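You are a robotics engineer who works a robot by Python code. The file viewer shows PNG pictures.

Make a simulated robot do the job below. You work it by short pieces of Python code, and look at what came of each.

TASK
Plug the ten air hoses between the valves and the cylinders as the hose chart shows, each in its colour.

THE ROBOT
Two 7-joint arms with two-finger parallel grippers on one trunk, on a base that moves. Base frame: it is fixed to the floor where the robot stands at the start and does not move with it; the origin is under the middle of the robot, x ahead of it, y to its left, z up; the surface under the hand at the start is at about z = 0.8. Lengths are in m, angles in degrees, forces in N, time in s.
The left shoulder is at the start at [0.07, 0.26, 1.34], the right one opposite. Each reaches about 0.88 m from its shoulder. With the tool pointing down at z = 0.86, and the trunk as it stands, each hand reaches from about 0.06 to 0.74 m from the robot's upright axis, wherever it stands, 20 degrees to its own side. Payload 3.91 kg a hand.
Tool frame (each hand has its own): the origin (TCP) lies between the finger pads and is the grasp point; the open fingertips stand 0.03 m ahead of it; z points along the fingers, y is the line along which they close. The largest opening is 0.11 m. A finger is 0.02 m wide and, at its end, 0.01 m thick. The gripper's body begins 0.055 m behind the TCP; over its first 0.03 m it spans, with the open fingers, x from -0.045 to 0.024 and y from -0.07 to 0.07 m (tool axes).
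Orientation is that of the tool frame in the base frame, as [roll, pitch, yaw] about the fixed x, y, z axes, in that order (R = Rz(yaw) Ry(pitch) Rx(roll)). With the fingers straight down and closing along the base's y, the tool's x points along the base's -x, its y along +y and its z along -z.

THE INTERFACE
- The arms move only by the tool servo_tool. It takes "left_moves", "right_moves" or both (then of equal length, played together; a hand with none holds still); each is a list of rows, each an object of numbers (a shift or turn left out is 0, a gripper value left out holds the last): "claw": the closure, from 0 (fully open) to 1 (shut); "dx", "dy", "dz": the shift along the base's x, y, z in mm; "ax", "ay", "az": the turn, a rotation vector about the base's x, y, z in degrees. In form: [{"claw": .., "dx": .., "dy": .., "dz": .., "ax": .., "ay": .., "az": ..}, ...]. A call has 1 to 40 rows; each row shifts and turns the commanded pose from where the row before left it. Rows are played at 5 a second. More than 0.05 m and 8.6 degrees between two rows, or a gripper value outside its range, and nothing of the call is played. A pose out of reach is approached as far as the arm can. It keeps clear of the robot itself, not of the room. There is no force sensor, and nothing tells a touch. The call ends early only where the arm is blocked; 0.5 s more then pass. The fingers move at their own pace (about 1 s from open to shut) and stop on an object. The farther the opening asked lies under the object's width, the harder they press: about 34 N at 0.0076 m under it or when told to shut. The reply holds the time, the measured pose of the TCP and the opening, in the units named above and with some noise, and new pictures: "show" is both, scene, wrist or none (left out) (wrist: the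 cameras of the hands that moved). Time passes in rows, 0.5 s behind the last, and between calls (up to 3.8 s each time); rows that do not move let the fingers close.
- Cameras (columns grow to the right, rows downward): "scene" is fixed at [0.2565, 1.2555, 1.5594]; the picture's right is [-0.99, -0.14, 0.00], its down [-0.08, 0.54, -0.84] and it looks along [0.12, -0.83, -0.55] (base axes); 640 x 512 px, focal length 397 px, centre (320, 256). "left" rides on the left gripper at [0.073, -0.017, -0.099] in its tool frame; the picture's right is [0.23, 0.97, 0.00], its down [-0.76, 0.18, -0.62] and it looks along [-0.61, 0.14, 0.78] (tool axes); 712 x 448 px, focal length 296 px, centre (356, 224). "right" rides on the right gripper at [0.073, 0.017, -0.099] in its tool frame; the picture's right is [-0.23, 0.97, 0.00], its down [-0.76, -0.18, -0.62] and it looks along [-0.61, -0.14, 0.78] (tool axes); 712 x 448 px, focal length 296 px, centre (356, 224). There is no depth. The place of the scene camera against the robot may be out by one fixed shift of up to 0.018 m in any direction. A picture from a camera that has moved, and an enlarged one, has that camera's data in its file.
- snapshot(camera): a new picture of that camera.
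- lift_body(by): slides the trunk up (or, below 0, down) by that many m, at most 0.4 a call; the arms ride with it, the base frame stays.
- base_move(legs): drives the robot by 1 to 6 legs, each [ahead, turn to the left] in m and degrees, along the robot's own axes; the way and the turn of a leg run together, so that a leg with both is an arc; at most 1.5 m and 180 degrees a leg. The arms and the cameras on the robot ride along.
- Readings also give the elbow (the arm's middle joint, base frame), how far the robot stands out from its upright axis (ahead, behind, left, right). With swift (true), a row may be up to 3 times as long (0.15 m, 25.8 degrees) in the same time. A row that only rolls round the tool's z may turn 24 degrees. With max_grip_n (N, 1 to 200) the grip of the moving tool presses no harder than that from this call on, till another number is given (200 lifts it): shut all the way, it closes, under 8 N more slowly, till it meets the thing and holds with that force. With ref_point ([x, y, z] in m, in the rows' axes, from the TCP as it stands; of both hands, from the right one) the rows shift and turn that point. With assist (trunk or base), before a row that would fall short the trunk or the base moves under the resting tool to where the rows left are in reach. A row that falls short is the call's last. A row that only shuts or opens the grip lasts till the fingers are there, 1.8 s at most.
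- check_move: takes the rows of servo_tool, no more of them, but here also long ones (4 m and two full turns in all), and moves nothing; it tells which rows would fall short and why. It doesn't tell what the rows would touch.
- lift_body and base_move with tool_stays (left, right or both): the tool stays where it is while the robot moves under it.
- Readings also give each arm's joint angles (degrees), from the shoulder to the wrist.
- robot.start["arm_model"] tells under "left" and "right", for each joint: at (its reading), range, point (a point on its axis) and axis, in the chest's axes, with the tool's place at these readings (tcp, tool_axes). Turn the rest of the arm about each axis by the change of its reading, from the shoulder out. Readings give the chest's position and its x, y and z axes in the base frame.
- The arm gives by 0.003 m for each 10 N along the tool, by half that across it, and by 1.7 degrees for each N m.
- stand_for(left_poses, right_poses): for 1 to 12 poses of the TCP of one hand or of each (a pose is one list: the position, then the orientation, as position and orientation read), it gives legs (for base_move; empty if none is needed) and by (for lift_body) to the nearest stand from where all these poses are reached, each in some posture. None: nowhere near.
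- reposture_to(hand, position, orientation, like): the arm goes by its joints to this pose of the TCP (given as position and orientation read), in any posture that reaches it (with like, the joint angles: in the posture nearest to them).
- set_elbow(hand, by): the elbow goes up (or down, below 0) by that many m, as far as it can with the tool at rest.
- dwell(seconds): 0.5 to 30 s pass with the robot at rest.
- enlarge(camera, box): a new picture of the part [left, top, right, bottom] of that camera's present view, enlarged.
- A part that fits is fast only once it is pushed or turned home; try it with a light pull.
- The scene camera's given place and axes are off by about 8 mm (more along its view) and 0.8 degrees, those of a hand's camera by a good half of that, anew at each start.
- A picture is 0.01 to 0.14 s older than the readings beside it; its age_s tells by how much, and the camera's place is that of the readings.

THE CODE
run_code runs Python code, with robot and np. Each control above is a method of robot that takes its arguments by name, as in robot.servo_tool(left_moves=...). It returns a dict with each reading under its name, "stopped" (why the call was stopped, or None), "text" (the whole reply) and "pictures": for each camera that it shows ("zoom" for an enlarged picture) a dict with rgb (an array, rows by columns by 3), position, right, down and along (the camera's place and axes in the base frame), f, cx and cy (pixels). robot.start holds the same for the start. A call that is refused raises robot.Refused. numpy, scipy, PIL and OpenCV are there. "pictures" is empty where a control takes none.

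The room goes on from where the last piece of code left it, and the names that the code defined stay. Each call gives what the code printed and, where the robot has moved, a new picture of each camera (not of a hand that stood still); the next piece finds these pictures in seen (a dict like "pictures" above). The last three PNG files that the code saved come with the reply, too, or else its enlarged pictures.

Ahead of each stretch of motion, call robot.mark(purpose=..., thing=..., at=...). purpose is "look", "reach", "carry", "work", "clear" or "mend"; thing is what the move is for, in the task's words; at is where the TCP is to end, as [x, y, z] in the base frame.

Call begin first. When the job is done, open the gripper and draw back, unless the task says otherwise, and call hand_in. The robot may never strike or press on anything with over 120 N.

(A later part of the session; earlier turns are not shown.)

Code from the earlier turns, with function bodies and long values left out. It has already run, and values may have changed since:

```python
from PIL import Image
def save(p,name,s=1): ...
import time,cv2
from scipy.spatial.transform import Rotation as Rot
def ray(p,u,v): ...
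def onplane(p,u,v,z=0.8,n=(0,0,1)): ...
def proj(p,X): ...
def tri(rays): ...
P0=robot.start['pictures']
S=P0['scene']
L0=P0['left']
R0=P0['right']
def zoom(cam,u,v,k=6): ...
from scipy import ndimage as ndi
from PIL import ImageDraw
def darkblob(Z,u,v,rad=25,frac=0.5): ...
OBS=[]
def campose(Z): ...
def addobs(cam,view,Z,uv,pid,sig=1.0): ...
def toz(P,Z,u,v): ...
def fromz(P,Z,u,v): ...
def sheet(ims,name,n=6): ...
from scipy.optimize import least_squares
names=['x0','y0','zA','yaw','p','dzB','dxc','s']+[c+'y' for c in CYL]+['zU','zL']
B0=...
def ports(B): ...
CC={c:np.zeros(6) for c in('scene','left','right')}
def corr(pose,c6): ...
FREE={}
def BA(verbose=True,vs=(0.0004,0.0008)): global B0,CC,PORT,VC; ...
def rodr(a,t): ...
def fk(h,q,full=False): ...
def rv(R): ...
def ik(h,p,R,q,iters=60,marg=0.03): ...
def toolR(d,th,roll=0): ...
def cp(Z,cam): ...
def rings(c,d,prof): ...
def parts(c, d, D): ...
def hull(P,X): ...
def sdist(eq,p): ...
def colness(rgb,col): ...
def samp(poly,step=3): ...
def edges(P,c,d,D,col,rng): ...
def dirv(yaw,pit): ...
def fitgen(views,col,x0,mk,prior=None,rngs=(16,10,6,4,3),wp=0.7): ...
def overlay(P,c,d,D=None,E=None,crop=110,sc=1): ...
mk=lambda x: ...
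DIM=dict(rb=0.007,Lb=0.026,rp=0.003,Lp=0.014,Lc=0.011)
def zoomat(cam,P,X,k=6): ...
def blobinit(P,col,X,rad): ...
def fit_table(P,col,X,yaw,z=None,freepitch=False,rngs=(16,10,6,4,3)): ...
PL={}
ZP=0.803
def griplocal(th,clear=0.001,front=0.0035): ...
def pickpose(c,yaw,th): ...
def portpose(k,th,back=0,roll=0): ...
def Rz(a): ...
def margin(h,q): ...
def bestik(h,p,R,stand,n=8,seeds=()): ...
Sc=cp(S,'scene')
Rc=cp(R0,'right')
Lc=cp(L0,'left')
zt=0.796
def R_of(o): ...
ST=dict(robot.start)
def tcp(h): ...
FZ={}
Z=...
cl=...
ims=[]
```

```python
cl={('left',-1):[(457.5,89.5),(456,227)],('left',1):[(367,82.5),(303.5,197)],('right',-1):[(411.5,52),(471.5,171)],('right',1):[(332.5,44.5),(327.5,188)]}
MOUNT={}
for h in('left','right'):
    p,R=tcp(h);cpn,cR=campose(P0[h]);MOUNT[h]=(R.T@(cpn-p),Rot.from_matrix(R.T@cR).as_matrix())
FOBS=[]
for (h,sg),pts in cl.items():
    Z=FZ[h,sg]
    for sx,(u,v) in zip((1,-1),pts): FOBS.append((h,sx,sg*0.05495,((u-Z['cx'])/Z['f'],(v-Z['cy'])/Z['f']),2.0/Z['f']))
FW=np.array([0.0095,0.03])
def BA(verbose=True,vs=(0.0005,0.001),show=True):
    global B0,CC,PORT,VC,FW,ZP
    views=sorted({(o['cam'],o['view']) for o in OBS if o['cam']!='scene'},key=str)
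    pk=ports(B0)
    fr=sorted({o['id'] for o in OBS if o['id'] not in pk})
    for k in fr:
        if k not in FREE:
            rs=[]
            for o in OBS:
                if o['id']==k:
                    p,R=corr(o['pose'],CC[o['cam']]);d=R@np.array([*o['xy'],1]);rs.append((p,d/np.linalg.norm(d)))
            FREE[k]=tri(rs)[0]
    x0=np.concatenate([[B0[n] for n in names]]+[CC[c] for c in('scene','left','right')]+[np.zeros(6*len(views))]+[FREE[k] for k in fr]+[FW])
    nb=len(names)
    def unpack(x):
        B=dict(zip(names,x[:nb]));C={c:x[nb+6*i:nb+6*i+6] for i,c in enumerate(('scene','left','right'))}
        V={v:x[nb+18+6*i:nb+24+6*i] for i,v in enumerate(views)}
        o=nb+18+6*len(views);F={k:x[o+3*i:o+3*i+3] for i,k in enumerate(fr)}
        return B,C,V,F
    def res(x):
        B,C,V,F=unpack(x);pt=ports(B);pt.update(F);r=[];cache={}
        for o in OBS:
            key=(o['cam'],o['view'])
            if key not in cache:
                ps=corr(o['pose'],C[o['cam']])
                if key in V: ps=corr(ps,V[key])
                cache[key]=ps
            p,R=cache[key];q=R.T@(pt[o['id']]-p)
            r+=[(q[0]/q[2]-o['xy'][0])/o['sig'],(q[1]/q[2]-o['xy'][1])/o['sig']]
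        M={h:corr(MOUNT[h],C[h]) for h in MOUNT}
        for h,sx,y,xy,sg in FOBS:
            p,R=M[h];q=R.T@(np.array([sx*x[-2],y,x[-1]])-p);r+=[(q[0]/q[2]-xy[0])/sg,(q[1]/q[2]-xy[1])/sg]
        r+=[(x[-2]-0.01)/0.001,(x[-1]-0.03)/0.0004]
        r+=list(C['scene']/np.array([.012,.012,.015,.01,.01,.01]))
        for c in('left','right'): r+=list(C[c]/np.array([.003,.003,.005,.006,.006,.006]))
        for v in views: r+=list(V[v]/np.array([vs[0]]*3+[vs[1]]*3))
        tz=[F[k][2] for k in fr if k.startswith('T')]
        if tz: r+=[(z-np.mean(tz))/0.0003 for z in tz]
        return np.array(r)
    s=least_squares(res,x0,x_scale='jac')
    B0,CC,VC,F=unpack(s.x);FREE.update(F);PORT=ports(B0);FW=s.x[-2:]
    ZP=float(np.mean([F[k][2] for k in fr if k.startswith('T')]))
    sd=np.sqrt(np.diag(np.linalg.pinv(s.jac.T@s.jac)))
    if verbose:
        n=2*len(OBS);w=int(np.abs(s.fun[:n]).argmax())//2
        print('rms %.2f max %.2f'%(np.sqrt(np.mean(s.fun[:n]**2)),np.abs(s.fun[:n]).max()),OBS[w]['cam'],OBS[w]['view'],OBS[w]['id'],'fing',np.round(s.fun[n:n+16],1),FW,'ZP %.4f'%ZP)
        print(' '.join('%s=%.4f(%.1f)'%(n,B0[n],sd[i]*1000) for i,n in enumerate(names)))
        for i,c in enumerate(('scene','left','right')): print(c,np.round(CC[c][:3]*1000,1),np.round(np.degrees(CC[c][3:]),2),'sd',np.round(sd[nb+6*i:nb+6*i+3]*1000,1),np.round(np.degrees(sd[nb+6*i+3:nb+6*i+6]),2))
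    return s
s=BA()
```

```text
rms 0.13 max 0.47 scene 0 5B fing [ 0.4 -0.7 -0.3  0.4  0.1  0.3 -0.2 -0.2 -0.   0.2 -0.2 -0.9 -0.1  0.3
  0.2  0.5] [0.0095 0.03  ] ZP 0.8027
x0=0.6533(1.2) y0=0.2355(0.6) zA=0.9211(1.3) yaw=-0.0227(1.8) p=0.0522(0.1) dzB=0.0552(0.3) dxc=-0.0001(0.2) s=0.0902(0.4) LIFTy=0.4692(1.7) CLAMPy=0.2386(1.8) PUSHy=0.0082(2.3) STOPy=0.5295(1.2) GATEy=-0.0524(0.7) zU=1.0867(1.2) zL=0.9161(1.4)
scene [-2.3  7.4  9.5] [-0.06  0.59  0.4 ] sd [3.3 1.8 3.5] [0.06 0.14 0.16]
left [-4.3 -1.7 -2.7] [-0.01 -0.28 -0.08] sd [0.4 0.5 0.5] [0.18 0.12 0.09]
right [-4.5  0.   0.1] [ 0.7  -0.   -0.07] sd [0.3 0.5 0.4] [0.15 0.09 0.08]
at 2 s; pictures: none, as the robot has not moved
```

```python
from scipy.spatial.transform import Slerp
CMD={h:tcp(h) for h in('left','right')}
def upd(r):
    ST.update({k:v for k,v in r.items() if k not in('pictures','text')});return r
def path(start,wps,v=0.04,w=7.5,sm=0.6,ease=True):
    P=[np.array(start[0],float)]+[np.array(a[0],float) for a in wps];Rs=[start[1]]+[a[1] for a in wps]
    vs=[a[2] if len(a)>2 else v for a in wps]
    T=[0]
    for i in range(len(wps)): T.append(T[-1]+max(np.linalg.norm(P[i+1]-P[i])/vs[i],np.degrees(np.linalg.norm(rv(Rs[i+1]@Rs[i].T)))/w,1e-3))
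    T=np.array(T);dt=0.05;pad=3*sm if ease else 0
    t=np.arange(-2*pad-1,T[-1]+2*pad+1,dt);tc=np.clip(t,0,T[-1])
    X=np.stack([np.interp(tc,T,np.array(P)[:,j]) for j in range(3)],1)
    Q=Slerp(T,Rot.from_matrix(np.array(Rs)))(tc).as_quat()
    for i in range(1,len(Q)):
        if Q[i]@Q[i-1]<0:Q[i]*=-1
    if sm>0: X=ndi.gaussian_filter1d(X,sm/dt,axis=0,mode='nearest');Q=ndi.gaussian_filter1d(Q,sm/dt,axis=0,mode='nearest')
    a,b=-1.5*sm,T[-1]+1.5*sm;n=max(1,int(np.ceil(b-a)));tt=np.linspace(a,b,n+1)[1:]
    out=[]
    for x in tt[:-1]:
        i=int(round((x-t[0])/dt));out.append((X[i],Rot.from_quat(Q[i]).as_matrix()))
    return out+[(P[-1],Rs[-1])]
def torows(start,poses,claw=None):
    rows=[];p,R=start
    for i,(q,Q) in enumerate(poses):
        d=(q-p)*1000;a=np.degrees(rv(Q@R.T));row=dict(dx=float(d[0]),dy=float(d[1]),dz=float(d[2]),ax=float(a[0]),ay=float(a[1]),az=float(a[2]))
        c=claw.get(i) if isinstance(claw,dict) else claw
        if c is not None: row['claw']=float(c)
        rows.append(row);p,R=q,Q
    return rows
def clawof(w): return 1-w/0.11
def state(h):
    p,R=tcp(h);e=(p-CMD[h][0])*1000;ea=np.degrees(rv(R@CMD[h][1].T))
    return f"t={ST['time']} {h} p={p} err_mm={np.round(e,1)} err_deg={np.round(ea,2)} open={ST[h+'_opening']} q={ST[h+'_joint angles']} elbow={ST[h+'_elbow']} chest={ST['chest position'][2]}"
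def play(moves,claws={},**kw):
    rows={h:torows(CMD[h],ps,claws.get(h)) for h,ps in moves.items()};n=max(len(r) for r in rows.values())
    for h in rows: rows[h]+=[dict(dx=0.0)]*(n-len(rows[h]))
    for i in range(0,n,40):
        r=upd(robot.servo_tool(**{h+'_moves':rows[h][i:i+40] for h in rows},**kw))
        if r['stopped']:
            print('STOPPED',r['stopped'],r['text'][:600])
            for h in moves: CMD[h]=tcp(h)
            return False
    for h in moves: CMD[h]=moves[h][-1];print(state(h))
    extra=[l for l in r['text'].split('\n') if not l.startswith(('time','left_','right_','trunk','robot x','stands','chest'))]
    if extra: print(extra)
    return True
def check(h,poses,start=None):
    rows=torows(CMD[h],poses)
    r=robot.check_move(**{h+'_moves':rows});return r['text']
def stand(): 
    x,y,hd=ST['robot x, y, heading'];c=ST['chest position'];return (c[0],c[1],hd,c[2])
res=[]
for yaw in(30,50,70):
  for th in(55,70):
    for z in(1.05,1.15,1.25,1.35):
        R=toolR(dirv(np.radians(yaw),0),th);cam=np.array([0.755,-0.33,z]);p=cam-R@MOUNT['right'][0]
        b=bestik('right',p,R,stand(),5)
        print(yaw,th,z,p,None if b is None else (round(b[0]),np.round(np.degrees(b[1]))))
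```

```text
30 55 1.05 [ 0.78   -0.2966  0.9333] (45, array([  67.,   31., -102.,   47.,   -5.,   10.,  -96.]))
30 55 1.15 [ 0.78   -0.2966  1.0333] (29, array([  85.,   36., -118.,   64.,   -5.,    4.,  -82.]))
30 55 1.25 [ 0.78   -0.2966  1.1333] (29, array([  97.,   40., -118.,   72.,  -14.,    4.,  -78.]))
30 55 1.35 [ 0.78   -0.2966  1.2333] (39, array([ 91.,  42., -81.,  70., -45.,  -1., -93.]))
30 70 1.05 [ 0.805  -0.2821  0.9472] (34, array([  57.,   25.,  -76.,   36.,   -2.,   18., -115.]))
30 70 1.15 [ 0.805  -0.2821  1.0472] (56, array([  68.,   36.,  -88.,   58.,   -2.,    6., -102.]))
30 70 1.25 [ 0.805  -0.2821  1.1472] (37, array([  55.,   29.,  -25.,   64.,  -43.,  -14., -135.]))
30 70 1.35 [ 0.805  -0.2821  1.2472] (57, array([ 90.,  43., -90.,  72., -20.,   0., -90.]))
50 55 1.05 [ 0.767  -0.2901  0.9333] (27, array([  68.,   25., -109.,   29.,   -2.,   39., -102.]))
50 55 1.15 [ 0.767  -0.2901  1.0333] (29, array([  67.,   30.,  -55.,   38.,  -53.,   14., -143.]))
50 55 1.25 [ 0.767  -0.2901  1.1333] (41, array([  81.,   39.,  -80.,   56.,  -43.,   21., -117.]))
50 55 1.35 [ 0.767  -0.2901  1.2333] (29, array([ 106.,   39., -118.,   64.,  -19.,   32.,  -88.]))
50 70 1.05 [ 0.7856 -0.2679  0.9472] None
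50 70 1.15 [ 0.7856 -0.2679  1.0472] (44, array([  70.,   34.,  -90.,   46.,   -8.,   33., -110.]))
50 70 1.25 [ 0.7856 -0.2679  1.1472] (34, array([  88.,   38., -113.,   59.,    5.,   28.,  -88.]))
50 70 1.35 [ 0.7856 -0.2679  1.2472] (29, array([  77.,   35.,  -48.,   54.,  -55.,   14., -128.]))
70 55 1.05 [ 0.7527 -0.2883  0.9333] None
70 55 1.15 [ 0.7527 -0.2883  1.0333] (23, array([ 68.,   4.,  61.,  27.,  18., -92.,  63.]))
70 55 1.25 [ 0.7527 -0.2883  1.1333] (29, array([  89.,   28., -100.,   31.,  -48.,   56., -135.]))
70 55 1.35 [ 0.7527 -0.2883  1.2333] (29, array([ 103.,   33., -118.,   47.,  -23.,   59., -105.]))
70 70 1.05 [ 0.7625 -0.2612  0.9472] None
70 70 1.15 [ 0.7625 -0.2612  1.0472] None
70 70 1.25 [ 0.7625 -0.2612  1.1472] (32, array([  82.,   30.,  -89.,   34.,  -36.,   58., -129.]))
70 70 1.35 [ 0.7625 -0.2612  1.2472] (29, array([  92.,   29.,  -84.,   31.,  -54.,   56., -136.]))
at 2 s; pictures: none, as the robot has not moved
```

```python
def camat(h,p,R):
    mp,mR=corr(MOUNT[h],CC[h]);c=p+R@mp;M=R@mR
    return dict(position=c,right=M[:,0],down=M[:,1],along=M[:,2],f=296.3,cx=356,cy=224)
R1=toolR(dirv(np.radians(52),0),68);p1=np.array([0.765,-0.35,1.2])-R1@MOUNT['right'][0];print(p1)
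print(proj(camat('right',p1,R1),np.array([[0.72,-0.2,0.8],[0.88,-0.2,0.8],[0.73,0.2,0.8],[0.88,0.2,0.8],[0.75,0.5,0.8],[0.88,0.5,0.8],[0.78,0.75,0.8]])))
sl=Slerp([0,1],Rot.from_matrix([CMD['right'][1],R1]))
pr=path(CMD['right'],[(np.array([0.56,-0.35,1.17]),sl(0.65).as_matrix()),(p1,R1)],sm=1.2)
print(len(pr),check('right',pr))
```

```text
[ 0.7912 -0.2898  1.0949]
[[324.3895 324.9249]
 [404.7227 244.9744]
 [207.2523 176.5024]
 [264.9094 131.7453]
 [163.9969 113.4448]
 [206.0269  84.0588]
 [143.1558  74.84  ]]
22 every row is in reach
at 2 s; pictures: scene
```

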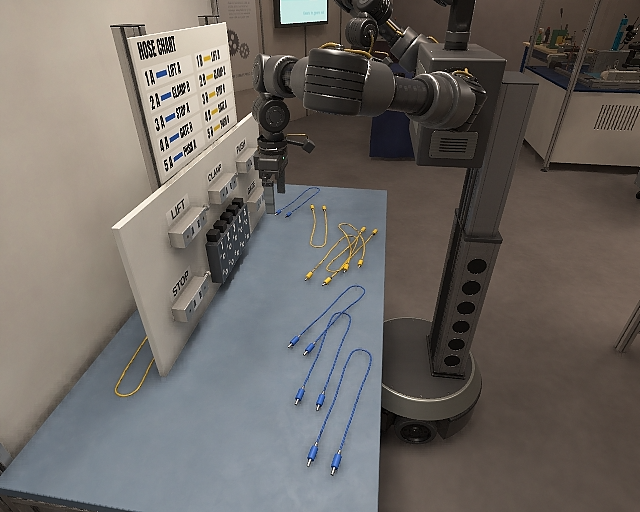

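```python
R1=toolR(dirv(np.radians(52),0),63);p1=np.array([0.76,-0.40,1.17])-R1@MOUNT['right'][0];print(p1)
print(proj(camat('right',p1,R1),np.array([[0.72,-0.2,0.8],[0.88,-0.2,0.8],[0.73,0.2,0.8],[0.88,0.2,0.8],[0.75,0.5,0.8],[0.88,0.5,0.8],[0.78,0.75,0.8]])))
sl=Slerp([0,1],Rot.from_matrix([CMD['right'][1],R1]))
pr=path(CMD['right'],[(np.array([0.56,-0.36,1.15]),sl(0.65).as_matrix()),(p1,R1)],sm=1.2)
c=check('right',pr);print(c)
OPEN=clawof(0.032)
if c.startswith('every'):
    robot.mark(purpose='look',thing='the missing blue air hose, behind the board',at=[float(a) for a in p1])
    play({'right':pr},{'right':OPEN})
```

```text
[ 0.7804 -0.3472  1.0598]
[[294.8647 265.9655]
 [375.6012 188.0007]
 [178.2324 127.8982]
 [236.99    80.7128]
 [132.1557  65.1006]
 [175.4334  33.0667]
 [109.0038  25.2471]]
every row is in reach
t=6.8 right p=[ 0.7793 -0.3461  1.0601] err_mm=[-1.1  1.1  0.3] err_deg=[-0.18  0.26  0.18] open=0.0322 q=[75.1, 32.5, -87.7, 29.8, -29.2, 46.1, -124.6] elbow=[0.396, -0.4385, 1.253] chest=1.3395
["right joints allow a turn about the tool's z of: [310.0, -110.0]"]
at 7 s; pictures: scene, right
```

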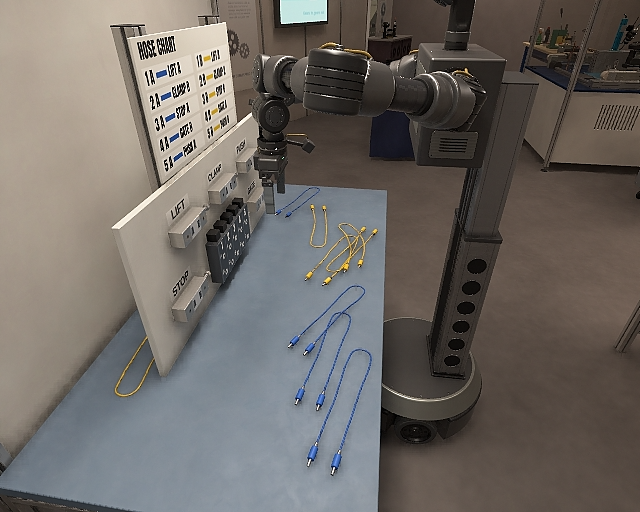

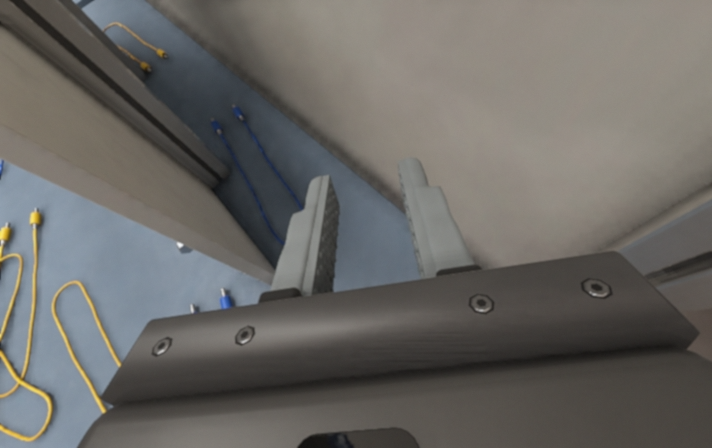

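```python
V1=seen['right'];V1c=cp(V1,'right')
for nm,uv in dict(b9=(217,127),b10=(238,112),y9=(146,66),y10=(162,53),bleg1=(280,243),bleg2=(302,206),post=(215,190),post2=(230,172),wall1=(405,213),wall2=(200,45)).items(): print(nm,onplane(V1c,*uv,0.8))
Z=zoom('right',260,190,2.5);a=Z['rgb'].astype(float);Image.fromarray((255*(a/255)**0.6).astype(np.uint8)).resize((1068,672)).save('a.png')
Z=zoom('right',150,60,5);a=Z['rgb'].astype(float);Image.fromarray((255*(a/255)**0.6).astype(np.uint8)).save('b.png')
```

```text
b9 [0.7827 0.1285 0.8   ]
b10 [0.831  0.1233 0.8   ]
y9 [0.7708 0.459  0.8   ]
y10 [0.8194 0.4627 0.8   ]
bleg1 [ 0.7247 -0.1565  0.8   ]
bleg2 [ 0.7854 -0.1354  0.8   ]
post [0.7044 0.0081 0.8   ]
post2 [0.7427 0.017  0.8   ]
wall1 [ 0.8762 -0.2605  0.8   ]
wall2 [0.8928 0.3898 0.8   ]
at 7 s; pictures: a.png, b.png
```

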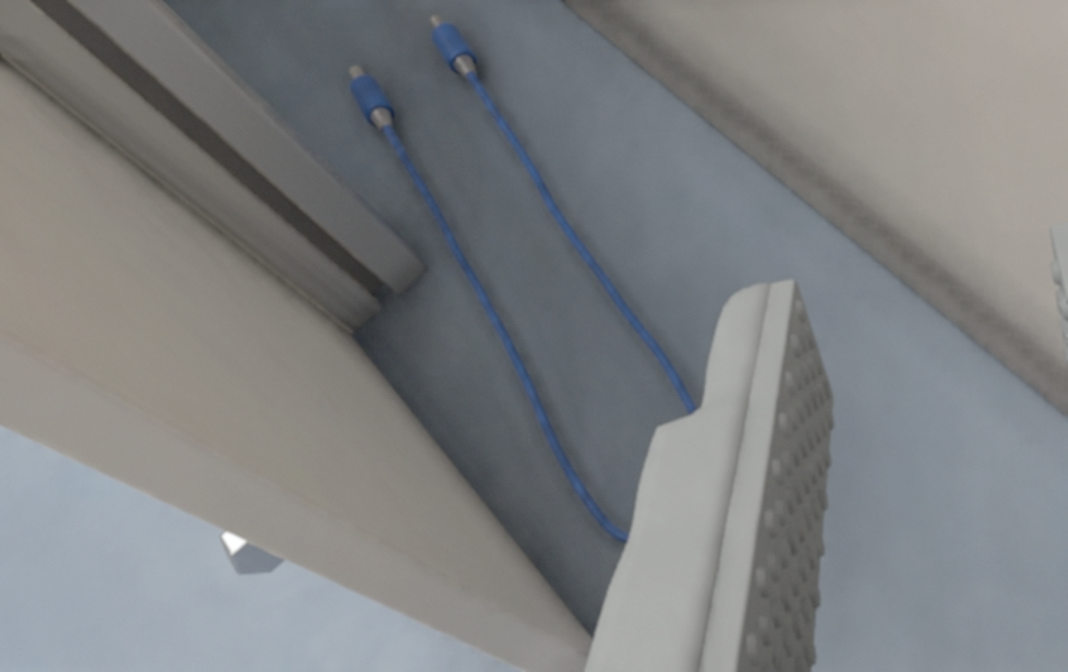

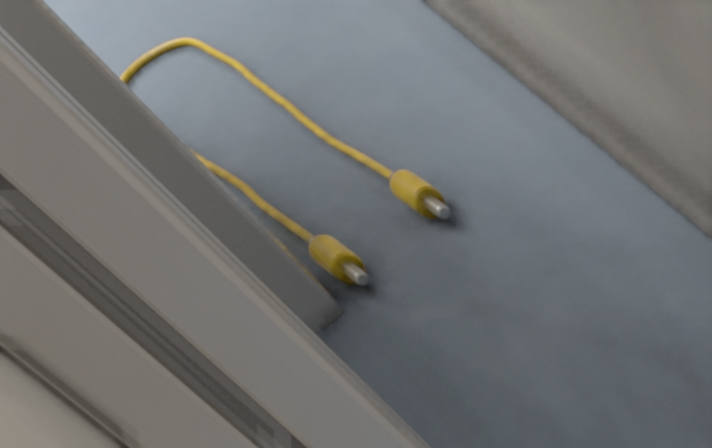

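```python
TH=55
def griplocal(th,clear=0.0012,front=0.005):
    t=np.radians(th);low=-0.0095*np.sin(t)-0.03*np.cos(t);hgt=low-clear+0.007
    sf=0.0095*np.cos(t)+0.03*np.sin(t)+front;s=sf-0.013
    dl=np.array([np.cos(t),0,np.sin(t)]);ul=np.array([np.sin(t),0,-np.cos(t)])
    return dl*s+ul*hgt,dl
# gripper rail outline in the tool frame
Pt=camat('right',np.zeros(3),np.eye(3))
print([onplane(Pt,*uv,0.024,(1,0,0)) for uv in[(150,319),(620,252),(103,400),(697,333),(80,445)]])
for k in('Ty7','Ty8'):print(k,FREE[k])
c7=FREE['Ty7'].copy();yaw7=PL['y7'][1]
pg,Rg=pickpose(c7,yaw7,TH);pre=pg+[0,0,0.05]-dirv(yaw7,0)*0.015
def qnow(h): return np.radians(ST[h+'_joint angles'])
def tochest(p,R,st=None):
    bx,by,hd,cz=st or stand();Rb=Rz(np.radians(hd));return Rb.T@(p-[bx,by,cz]),Rb.T@R
def fkw(h,q,st=None):
    bx,by,hd,cz=st or stand();Rb=Rz(np.radians(hd));p,R,P,A=fk(h,q,True);return Rb@p+[bx,by,cz],Rb@R,P@Rb.T+[bx,by,cz]
for i in range(3):
    b=bestik('left',pre,Rg,stand(),10);print(b[0],np.round(np.degrees(b[1])),fkw('left',b[1])[2][[3,4,5]])
for t in np.linspace(0,1,8):
    p,R,P=fkw('left',qnow('left')*(1-t)+b[1]*t);print(p,R[:,2],P[3])
```

```text
[array([ 0.024 , -0.0522, -0.055 ]), array([ 0.024 ,  0.0532, -0.0558]), array([ 0.024 , -0.0511, -0.0736]), array([ 0.024 ,  0.0526, -0.0732]), array([ 0.024 , -0.05  , -0.0811])]
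Ty7 [ 0.4854 -0.236   0.8027]
Ty8 [ 0.4355 -0.2352  0.8027]
22.81260722327213 [  47.   -0.  -89.   71.  -17.  -16. -129.] [[ 0.3459  0.2281  1.081 ]
 [ 0.4264  0.0192  1.0126]
 [ 0.4301 -0.0515  0.9809]]
22.802990723821257 [  48.   -0.  -90.   71.  -16.  -16. -127.] [[ 0.3492  0.228   1.0846]
 [ 0.4265  0.0189  1.0131]
 [ 0.4301 -0.0515  0.9809]]
22.804189863750974 [  48.   -0.  -90.   71.  -16.  -16. -127.] [[ 0.3495  0.228   1.0849]
 [ 0.4265  0.0189  1.0132]
 [ 0.4301 -0.0515  0.9809]]
[0.4861 0.3527 1.1395] [ 0.0004  0.     -1.    ] [0.3259 0.5264 1.4244]
[0.5221 0.279  1.0918] [ 0.032  -0.1163 -0.9927] [0.366  0.4911 1.3907]
[0.5437 0.1973 1.0419] [ 0.0528 -0.2506 -0.9667] [0.3965 0.4524 1.3464]
[0.5506 0.111  0.994 ] [ 0.0678 -0.3921 -0.9174] [0.4149 0.4107 1.2943]
[0.5442 0.0242 0.9518] [ 0.0854 -0.5283 -0.8447] [0.4194 0.3667 1.2382]
[ 0.5273 -0.0591  0.9174] [ 0.115  -0.6463 -0.7544] [0.4095 0.3212 1.182 ]
[ 0.5033 -0.1349  0.8912] [ 0.1643 -0.7345 -0.6584] [0.3857 0.2747 1.1297]
[ 0.4748 -0.2005  0.8719] [ 0.2352 -0.7846 -0.5736] [0.3495 0.228  1.0849]
at 7 s; pictures: none, as the robot has not moved
```

```python
def eul(R): return [float(a) for a in Rot.from_matrix(R).as_euler('xyz',degrees=True)]
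def fl(p): return [float(a) for a in p]
def repost(h,p,R,q):
    r=upd(robot.reposture_to(hand=h,position=fl(p),orientation=eul(R),like=fl(np.degrees(q))));CMD[h]=(np.array(p),R);print(r['stopped'],state(h))
robot.mark(purpose='reach',thing='yellow air hose, first plug (for valve 4B)',at=fl(pg))
repost('left',pre,Rg,b[1])
def snap(cam): return robot.snapshot(camera=cam)['pictures'][cam]
def seeplug(h,col,c,yaw,k=5,name='a.png',free=True):
    V=cp(snap(h),h);Z=zoomat(h,V,np.array(c)+dirv(yaw,0)*0.005,k);P=cp(Z,h)
    c1,y1,E,m=fit_table(P,col,c,yaw)
    mk=lambda x:(x[:3],dirv(x[3],x[4]),DIM)
    x,E,m=fitgen([P],col,[*c1,y1,0],mk,prior=lambda x:np.array([x[4]/np.radians(0.1)]),rngs=(6,4,3,3))
    print('plane fit',c1,np.degrees(y1).round(2),'free fit',x[:3],np.degrees(x[3:]).round(2),'med %.2f'%m,[len(e) for e in E[0]])
    overlay(P,*mk(x),E[0],None).save(name)
    return x[:3],x[3],Z,P
c,yw,Z,P=seeplug('left','y',c7,yaw7)
```

```text
None t=12.4 left p=[ 0.4754 -0.1998  0.8714] err_mm=[ 0.6  0.7 -0.5] err_deg=[ 0.24 -0.11  0.06] open=0.1099 q=[48.2, -0.2, -91.3, 70.9, -15.2, -16.0, -126.6] elbow=[0.3512, 0.2267, 1.0892] chest=1.3394
plane fit [ 0.4832 -0.2347  0.8027] -74.64 free fit [ 0.4833 -0.2349  0.8023] [-74.91  -2.4 ] med 0.24 [166, 78]
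at 12 s; pictures: scene, left, a.png
```

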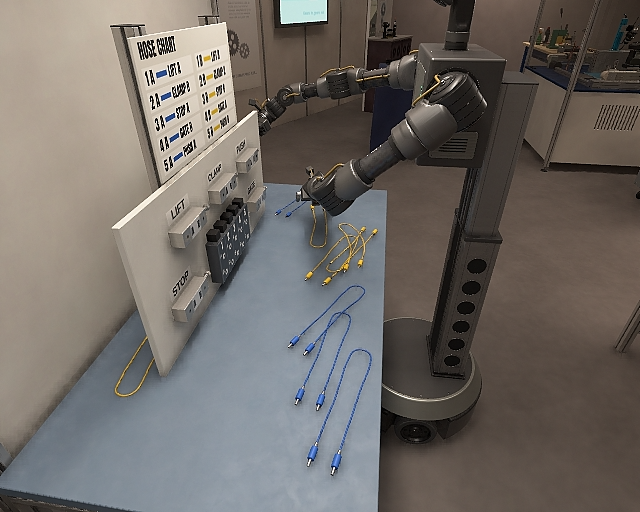

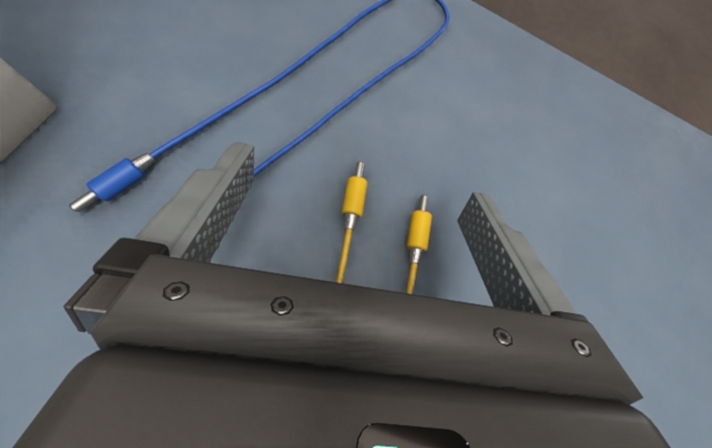

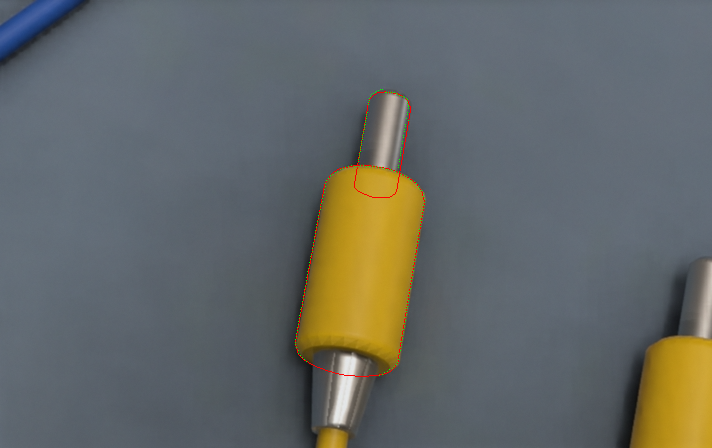

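```python
def fitgen(views,col,x0,mk,prior=None,rngs=(16,10,6,4,3),wp=0.8):
    x=np.array(x0,float)
    for it,rng in enumerate(rngs):
        E=[edges(P,*mk(x),col,rng) for P in views];cs=max(rng/4,0.8)
        def res(x):
            c,d,D=mk(x);pp=parts(c,d,D);r=[np.zeros(1)]
            for P,e in zip(views,E):
                for k in(0,1):
                    if len(e[k]) and (k==0 or rng<=8): r.append(sdist(hull(P,pp[k])[1],e[k])*(1 if k==0 else wp))
            r=np.concatenate(r);r=np.sign(r)*cs*np.sqrt(np.log1p((r/cs)**2))
            return r if prior is None else np.r_[r,prior(x)]
        s=least_squares(res,x,x_scale='jac',max_nfev=25);x=s.x
    return x,E,float(np.median(np.abs(s.fun)))
V=cp(snap('left'),'left');ims=[];VW=1
for k,col in(('y7','y'),('y8','y'),('b7','b')):
    c0=FREE['T'+k];Z=zoomat('left',V,c0+dirv(PL[k][1],0)*0.005,6 if col=='y' else 4);P=cp(Z,'left')
    c1,y1,E,m=fit_table(P,col,c0,PL[k][1])
    mk=lambda x:(x[:3],dirv(x[3],x[4]),DIM)
    x,E,m=fitgen([P],col,[*c1,y1,0],mk,rngs=(6,4,3,3));print(k,'free pitch',x[:3],np.degrees(x[3:]),m)
    x,E,m=fitgen([P],col,[*c1,y1,0],mk,prior=lambda x:[x[4]/1e-4],rngs=(6,4,3,3));print(k,'level',x[:3],np.degrees(x[3:]),m)
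    mk2=lambda x:(np.array([x[0],x[1],ZP]),dirv(x[2],0),dict(rb=x[3],Lb=x[4],rp=x[5],Lp=x[6],Lc=0.011))
    x2,E,m=fitgen([P],col,[x[0],x[1],x[3],.007,.026,.003,.014],mk2,rngs=(6,4,3,3));print(k,'dims',x2[:3],x2[3:]*1000,m)
    ims.append(overlay(P,*mk2(x2),E[0],200,1))
sheet(ims,'a.png')
```

```text
y7 free pitch [ 0.4833 -0.2347  0.8028] [-75.0788  -3.3677] 0.3414555609121831
y7 level [ 0.4832 -0.2348  0.8024] [-74.7382  -0.0003] 0.43549899528117764
y7 dims [ 0.4833 -0.2348 -1.2936] [ 7.0253 25.7507  2.6763 13.6964] 0.45863672905336145
y8 free pitch [ 0.4341 -0.2327  0.805 ] [-79.4774  -4.7158] 0.1418758886074994
y8 level [ 0.434  -0.2328  0.8046] [-77.807   -0.0003] 0.3895815075384329
y8 dims [ 0.4335 -0.2338 -1.3482] [ 7.1202 25.9105  2.7217 13.4141] 0.40099213079459856
b7 free pitch [ 0.6182 -0.1765  0.7989] [72.6875  1.8559] 0.33302249218933677
b7 level [ 0.6178 -0.1766  0.7994] [71.3737  0.0001] 0.3944891663319582
b7 dims [ 0.6168 -0.1769  1.2354] [ 8.5948 25.3973  1.6311 14.4248] 0.05733374732983224
at 12 s; pictures: a.png
```

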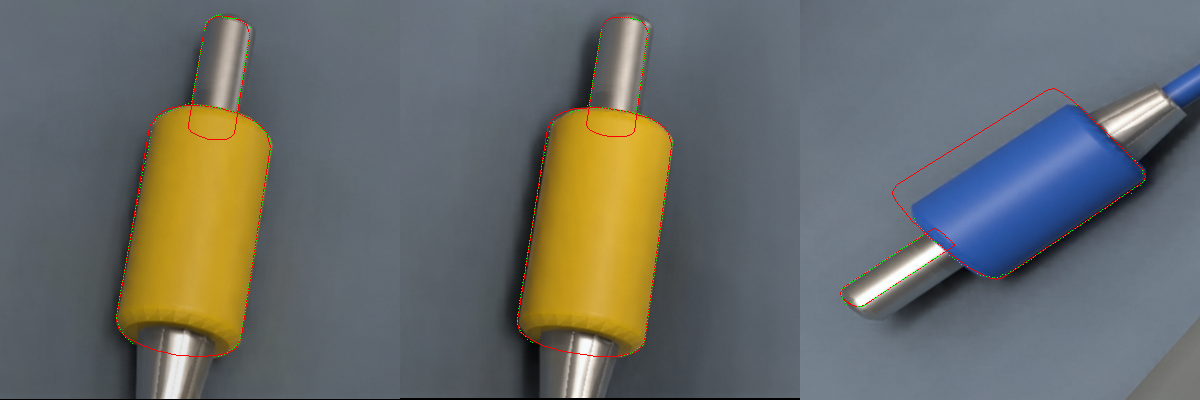

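```python
def parts(c,d,D):
    h=D['Lb']/2;e=D.get('e',0.0012);f=D.get('f',0.001)
    arc=[(0,1),(0.076,0.617),(0.293,0.293),(0.617,0.076),(1,0)]
    body=[(-h+a*e,D['rb']-b*e) for a,b in arc]+[(h-a*e,D['rb']-b*e) for a,b in arc]
    T=h+D['Lp'];pin=[(h,D['rp'])]+[(T-a*f,D['rp']-b*f) for a,b in arc]
    cone=[(-h,0.0046),(-h-D['Lc'],0.003)]
    return [rings(c,d,p) for p in(body,pin,cone)]
def edges(P,c,d,D,col,rng):
    H=[hull(P,X) for X in parts(c,d,D)]
    if 'cn' not in P:
        a=P['rgb'].astype(float)
        cn=(a[...,2]-.5*a[...,0]-.5*a[...,1]) if col=='b' else (.5*a[...,0]+.5*a[...,1]-a[...,2])
        P['cn']=ndi.gaussian_filter(cn,0.8)
        lum=a.mean(2);P['sm']=np.stack([ndi.gaussian_filter(lum,0.9)*0.35,ndi.gaussian_filter(a[...,0]-a[...,2],1.2)*1.6],-1)
    hh,ww=P['cn'].shape;ts=np.arange(-rng,rng+.01,0.25);out=[]
    front=(np.array(P['position'])-c)@d>D['Lb']/2
    back=(np.array(P['position'])-c)@d<-D['Lb']/2
    for k in(0,1):
        p,n=samp(H[k][0],3 if k==0 else 2)
        ok=(p[:,0]>rng+1)&(p[:,0]<ww-rng-1)&(p[:,1]>rng+1)&(p[:,1]<hh-rng-1)
        if k==0:
            ok&=sdist(H[2][1],p)>(3 if back else -999); ok&=sdist(H[1][1],p)>(3 if front else -999)
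        else: ok&=sdist(H[0][1],p)>4+rng
        if 'occ' in P and ok.any():
            pi=np.clip(p.astype(int),0,[ww-1,hh-1]);ok&=~P['occ'][pi[:,1],pi[:,0]]
        p,n=p[ok],n[ok]
        if len(p)==0: out.append(np.zeros((0,2)));continue
        Q=p[:,None]+n[:,None]*ts[None,:,None];co=[Q[...,1]-.5,Q[...,0]-.5]
        if k==0:
            v=ndi.map_coordinates(P['cn'],co,order=1);g=-np.gradient(ndi.gaussian_filter1d(v,2,axis=1),axis=1)*4;thr=2.5
        else:
            v=np.stack([ndi.map_coordinates(P['sm'][...,j],co,order=1) for j in range(2)],-1)
            v=ndi.gaussian_filter1d(v,2,axis=1)
            g=np.linalg.norm(np.gradient(v,axis=1),axis=2)*4;thr=2.0
            g=ndi.uniform_filter1d(g,3,axis=0)
        j=g.argmax(1);gm=g[np.arange(len(j)),j];good=(gm>thr)&(j>0)&(j<len(ts)-1)
        out.append(Q[np.arange(len(j)),j][good])
    return out
def bodycontour(P,col,X):
    cn=ndi.gaussian_filter(colness(P['rgb'],col),1.0);m=cn>0.17
    u=proj(P,X);rp=0.007*P['f']/((np.array(X)-P['position'])@P['along'])
    core=ndi.distance_transform_edt(m)>rp*0.6;lab,n=ndi.label(core)
    if n==0: return None,None
    cs=np.array(ndi.center_of_mass(core,lab,range(1,n+1)))[:,::-1]+.5
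    i=np.argmin(np.linalg.norm(cs-u,axis=1));blob=(ndi.distance_transform_edt(lab!=i+1)<rp*0.85)&m
    ct=max(cv2.findContours(blob.astype(np.uint8),cv2.RETR_EXTERNAL,cv2.CHAIN_APPROX_NONE)[0],key=len)[:,0]+.5
    return cs[i],ct[::3]
def fit_table(P,col,X,yaw,z=None,rngs=(6,4,3)):
    z=ZP if z is None else z
    u,ct=bodycontour(P,col,X);c=onplane(P,*u,z)
    mk=lambda x:(np.array([x[0],x[1],z]),dirv(x[2],0),DIM)
    x=least_squares(lambda x:sdist(hull(P,parts(*mk(x))[0])[1],ct),[c[0],c[1],yaw],loss='soft_l1',f_scale=2,x_scale='jac').x
    x,E,m=fitgen([P],col,x,mk,rngs=rngs)
    return mk(x)[0],x[2],E[0],m
ims=[];ZZ={}
for k,col in(('y7','y'),('y8','y'),('b7','b')):
    c0=FREE['T'+k];Z=zoomat('left',V,c0+dirv(PL[k][1],0)*0.005,6 if col=='y' else 4);P=cp(Z,'left');ZZ[k]=(Z,P)
    c1,y1,E,m=fit_table(P,col,c0,PL[k][1])
    mk=lambda x:(x[:3],dirv(x[3],x[4]),DIM)
    x,E,m=fitgen([P],col,[*c1,y1,0],mk,rngs=(6,4,3,3));print(k,'free pitch',x[:3],np.degrees(x[3:]),m)
    x,E,m=fitgen([P],col,[*c1,y1,0],mk,prior=lambda x:[x[4]/1e-4],rngs=(6,4,3,3));print(k,'level',x[:3],np.degrees(x[3:]),m)
    mk2=lambda x:(np.array([x[0],x[1],ZP]),dirv(x[2],0),dict(rb=x[3],Lb=x[4],rp=x[5],Lp=x[6],Lc=0.011,e=x[7],f=x[8]))
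    x2,E,m=fitgen([P],col,[x[0],x[1],x[3],.007,.026,.003,.014,.0012,.001],mk2,rngs=(6,4,3,3));print(k,'dims',x2[:3],x2[3:]*1000,m)
    ims.append(overlay(P,*mk2(x2),E[0],200,1))
sheet(ims,'a.png')
```

```text
y7 free pitch [ 0.4832 -0.2355  0.801 ] [-74.6331  -0.8484] 0.23473490056231
y7 level [ 0.4832 -0.2356  0.8007] [-74.548   -0.0004] 0.24826798803045516
y7 dims [ 0.4832 -0.2348 -1.309 ] [ 6.9434 26.1284  2.1099 13.5701  1.6007  4.2965] 0.27026666304196945
y8 free pitch [ 0.4331 -0.2342  0.8017] [-78.0625  -1.3315] 0.20967258039295902
y8 level [ 0.433  -0.2344  0.8013] [-77.5841  -0.0004] 0.2382137271531326
y8 dims [ 0.4334 -0.2338 -1.3541] [ 6.9691 26.1954  2.9664 13.3155  1.6602  0.5655] 0.1804565792014468
b7 free pitch [ 0.6162 -0.1766  0.8013] [69.7651 -1.9873] 0.18680250008435947
b7 level [ 0.6162 -0.1765  0.8014] [71.1578 -0.0001] 0.09327205808209331
b7 dims [ 0.6153 -0.1764  1.2423] [ 6.9588 26.1531  2.9897 13.0867  1.6756 -0.    ] 3.5615765341213728e-06
at 12 s; pictures: a.png
```

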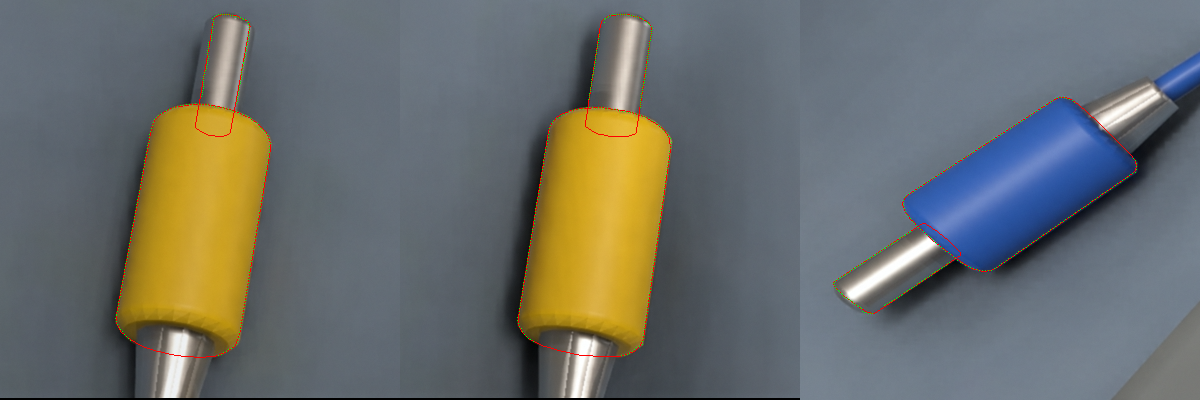

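```python
DIM=dict(rb=0.007,Lb=0.026,rp=0.003,Lp=0.014,Lc=0.011,e=0.0015,f=0.0014)
def fit_free(P,col,c,yaw,pit=0,pp=1e-4):
    mk=lambda x:(x[:3],dirv(x[3],x[4]),DIM)
    x,E,m=fitgen([P],col,[*c,yaw,pit],mk,prior=lambda x:[(x[4]-pit)/pp],rngs=(5,3,3),wp=0.35)
    return x,E[0],m
for k,col in(('y7','y'),('y8','y'),('b7','b')):
    Z,P=ZZ[k];c1,y1,E,m=fit_table(P,col,FREE['T'+k],PL[k][1]);x,E,m=fit_free(P,col,c1,y1);print(k,x[:3],np.degrees(x[3:]),m)
    addobs('left',1,Z,proj(P,x[:3]),'T'+k,1.5);PL[k]=(x[:3],x[3])
s=BA();print(VC,FREE['Ty7'])
for k,col in(('y7','y'),('y8','y'),('b7','b')):
    P=cp(ZZ[k][0],'left');c1,y1,E,m=fit_table(P,col,FREE['T'+k],PL[k][1]);x,E,m=fit_free(P,col,c1,y1);print(k,x[:3],np.degrees(x[3:]),m);PL[k]=(x[:3],x[3])
```

```text
y7 [ 0.4832 -0.2353  0.8015] [-74.5872  -0.0001] 0.2319653062061065
y8 [ 0.4333 -0.2341  0.8021] [-77.6281  -0.0001] 0.08973090606360536
b7 [ 0.6158 -0.1764  0.802 ] [71.1583 -0.    ] 0.08528005535370886
rms 0.15 max 0.39 scene 0 5B fing [ 0.4 -0.4 -0.3  0.6  0.   0.2 -0.1 -0.2 -0.1  0.4 -0.3 -0.6 -0.2  0.1
  0.2  0.4] [0.0095 0.0301] ZP 0.8031
x0=0.6521(0.8) y0=0.2353(0.5) zA=0.9210(1.0) yaw=-0.0239(1.5) p=0.0521(0.1) dzB=0.0552(0.3) dxc=-0.0000(0.2) s=0.0901(0.4) LIFTy=0.4690(1.6) CLAMPy=0.2387(1.8) PUSHy=0.0087(2.2) STOPy=0.5290(1.0) GATEy=-0.0522(0.5) zU=1.0866(0.9) zL=0.9161(1.1)
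scene [-3.1  7.3 10.7] [-0.07  0.68  0.4 ] sd [3.  1.7 2.9] [0.06 0.12 0.15]
left [-4.2 -1.5 -2.6] [ 0.11 -0.32 -0.03] sd [0.4 0.5 0.5] [0.16 0.12 0.07]
right [-4.4  0.2  0.3] [ 0.82 -0.02 -0.04] sd [0.3 0.4 0.4] [0.11 0.08 0.08]
{('left', 0): array([-0.0001,  0.    , -0.0001, -0.    , -0.0001,  0.0001]), ('left', 1): array([-0.0001, -0.0003, -0.    ,  0.0002, -0.0001, -0.0001]), ('right', 0): array([ 0.0002, -0.0003, -0.    ,  0.0006,  0.0002, -0.0002])} [ 0.4836 -0.2351  0.8031]
y7 [ 0.4833 -0.2355  0.8015] [-74.6194  -0.    ] 0.23983353639968674
y8 [ 0.4334 -0.2343  0.802 ] [-77.6899  -0.0001] 0.09465467237674945
b7 [ 0.6159 -0.1767  0.8021] [71.1814 -0.    ] 0.08499013635749822
at 12 s; pictures: none, as the robot has not moved
```

```python
c7=PL['y7'][0].copy();c7[2]=0.8025;yaw7=PL['y7'][1]
pg,Rg=pickpose(c7,yaw7,TH)
CMD['left']=tcp('left')
ps=path(CMD['left'],[(pg+[0,0,0.02],Rg,0.008),(pg,Rg,0.008)])
play({'left':ps},{'left':OPEN})
def intool(h,c,d):
    p,R=tcp(h);return R.T@(c-p),R.T@d
V=cp(snap('left'),'left');Z=zoomat('left',V,c7+dirv(yaw7,0)*0.005,4.5);P=cp(Z,'left')
c1,y1,E,m=fit_table(P,'y',c7,yaw7);x,E,m=fit_free(P,'y',c1,y1);print(c1,x[:3],np.degrees(x[3:]),m,intool('left',x[:3],dirv(x[3],0)),griplocal(TH))
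overlay(P,x[:3],dirv(x[3],x[4]),DIM,E,None).save('a.png')
```

```text
t=14.5 left p=[ 0.4776 -0.2141  0.8258] err_mm=[0.1 0.2 4.1] err_deg=[-0.59 -0.1  -0.06] open=0.0317 q=[45.4, -5.9, -93.8, 55.8, -11.7, -5.9, -130.6] elbow=[0.3327, 0.1873, 1.0772] chest=1.3395
["left joints allow a turn about the tool's z of: [90.0, -100.0]"]
[ 0.484  -0.2364  0.8031] [ 0.484  -0.2367  0.8026] [-74.5367   0.    ] 0.236074988661943 (array([-0.0059, -0.0002,  0.0325]), array([ 0.565 , -0.0025,  0.8251])) (array([-0.0031,  0.    ,  0.029 ]), array([0.5736, 0.    , 0.8192]))
at 15 s; pictures: scene, left, a.png
```

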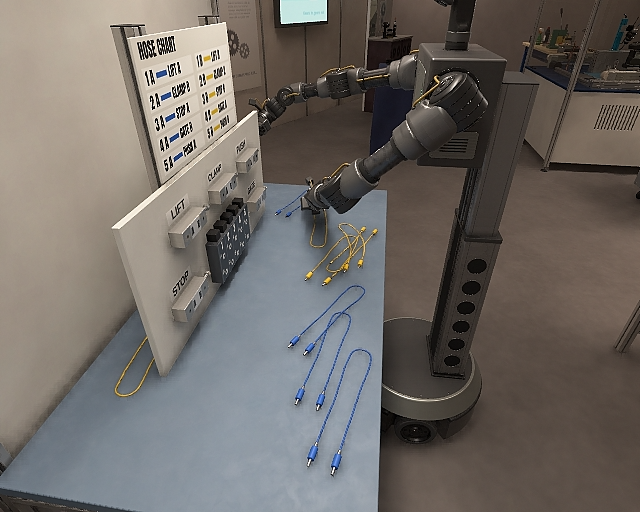

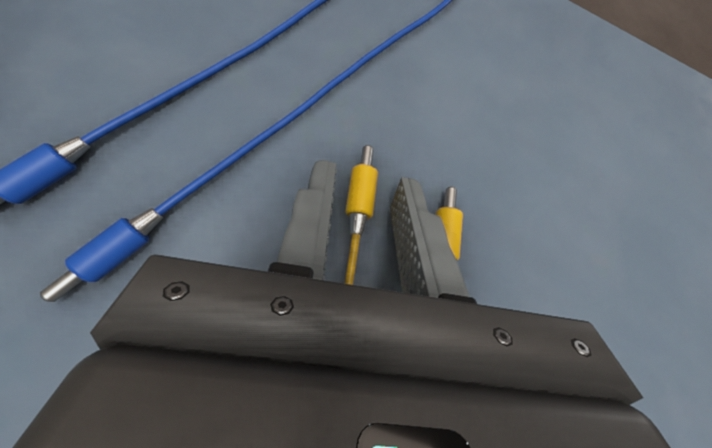

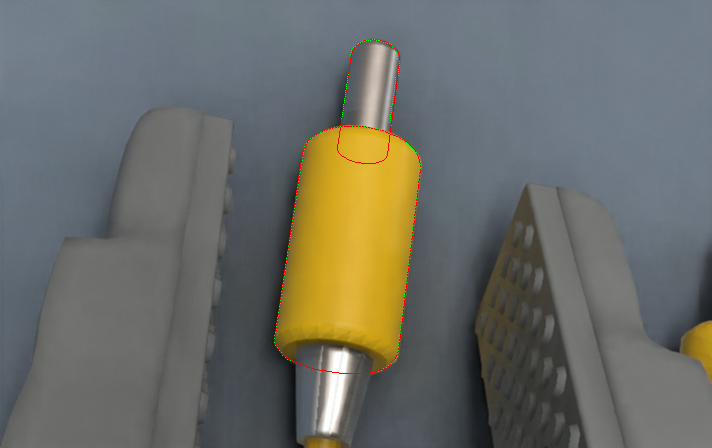

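```python
upd(robot.dwell(seconds=0.5));print(state('left'))
Z=zoomat('scene',cp(S,'scene'),tcp('left')[0]+[0,0.03,0.02],6);save(Z,'a.png',1.5)
p,R=tcp('left');print([p+R@np.array(v) for v in[(-0.01,0.016,0.03),(-0.01,-0.016,0.03),(-0.045,0,-0.055)]])
```

```text
t=15.0 left p=[ 0.4776 -0.2141  0.8258] err_mm=[0.1 0.2 4.1] err_deg=[-0.59 -0.1  -0.06] open=0.0317 q=[45.4, -5.9, -93.8, 55.9, -11.6, -5.9, -130.6] elbow=[0.3337, 0.1931, 1.0785] chest=1.3394
[array([ 0.4672, -0.2368,  0.8006]), array([ 0.4981, -0.2283,  0.8006]), array([ 0.4589, -0.1458,  0.8197])]
at 15 s; pictures: scene, a.png
```

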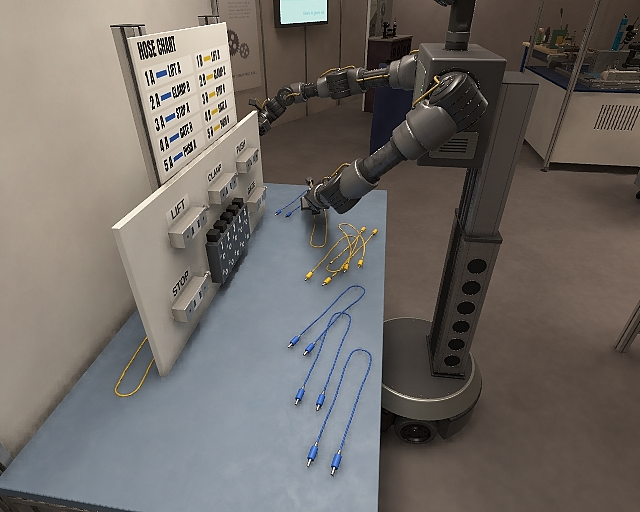

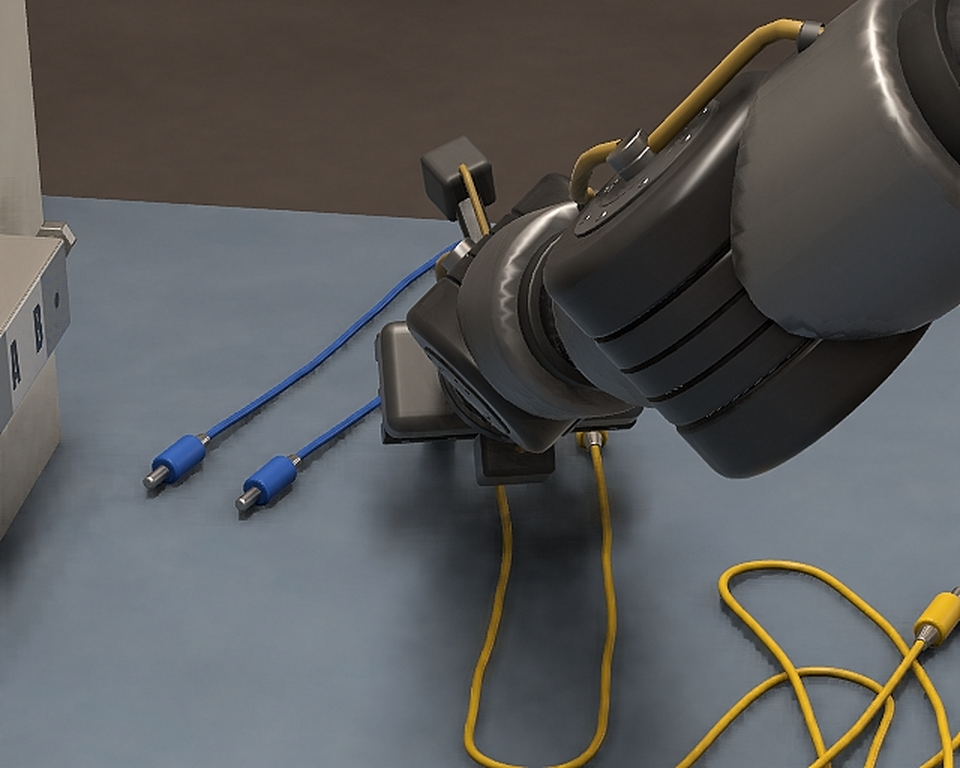

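```python
p,R=tcp('left');w=ST['left_opening']/2
V=cp(snap('left'),'left');Z=zoomat('left',V,c7+dirv(yaw7,0)*0.005,4.5);P=cp(Z,'left')
a=Z['rgb'].astype(float);im=Image.fromarray((255*(a/255)**0.7).astype(np.uint8)).resize((1424,896),Image.BICUBIC);d=ImageDraw.Draw(im)
for sg in(-1,1):
    q=proj(P,np.array([p+R@v for v in[(0.0095,sg*w,-0.03),(0.0095,sg*w,0.03),(-0.0095,sg*w,0.03),(-0.0095,sg*w,-0.03)]]))*2
    d.line([tuple(a) for a in q],fill='red');print(q)
im.save('a.png')
```

```text
[[ 384.6272 1012.4513]
 [ 480.1254  230.982 ]
 [ 418.2303  526.7602]
 [ 305.58   1354.58  ]]
[[1236.4034 1157.8448]
 [1053.0859  352.0025]
 [ 950.6275  630.8863]
 [1070.6877 1471.4796]]
at 15 s; pictures: a.png
```

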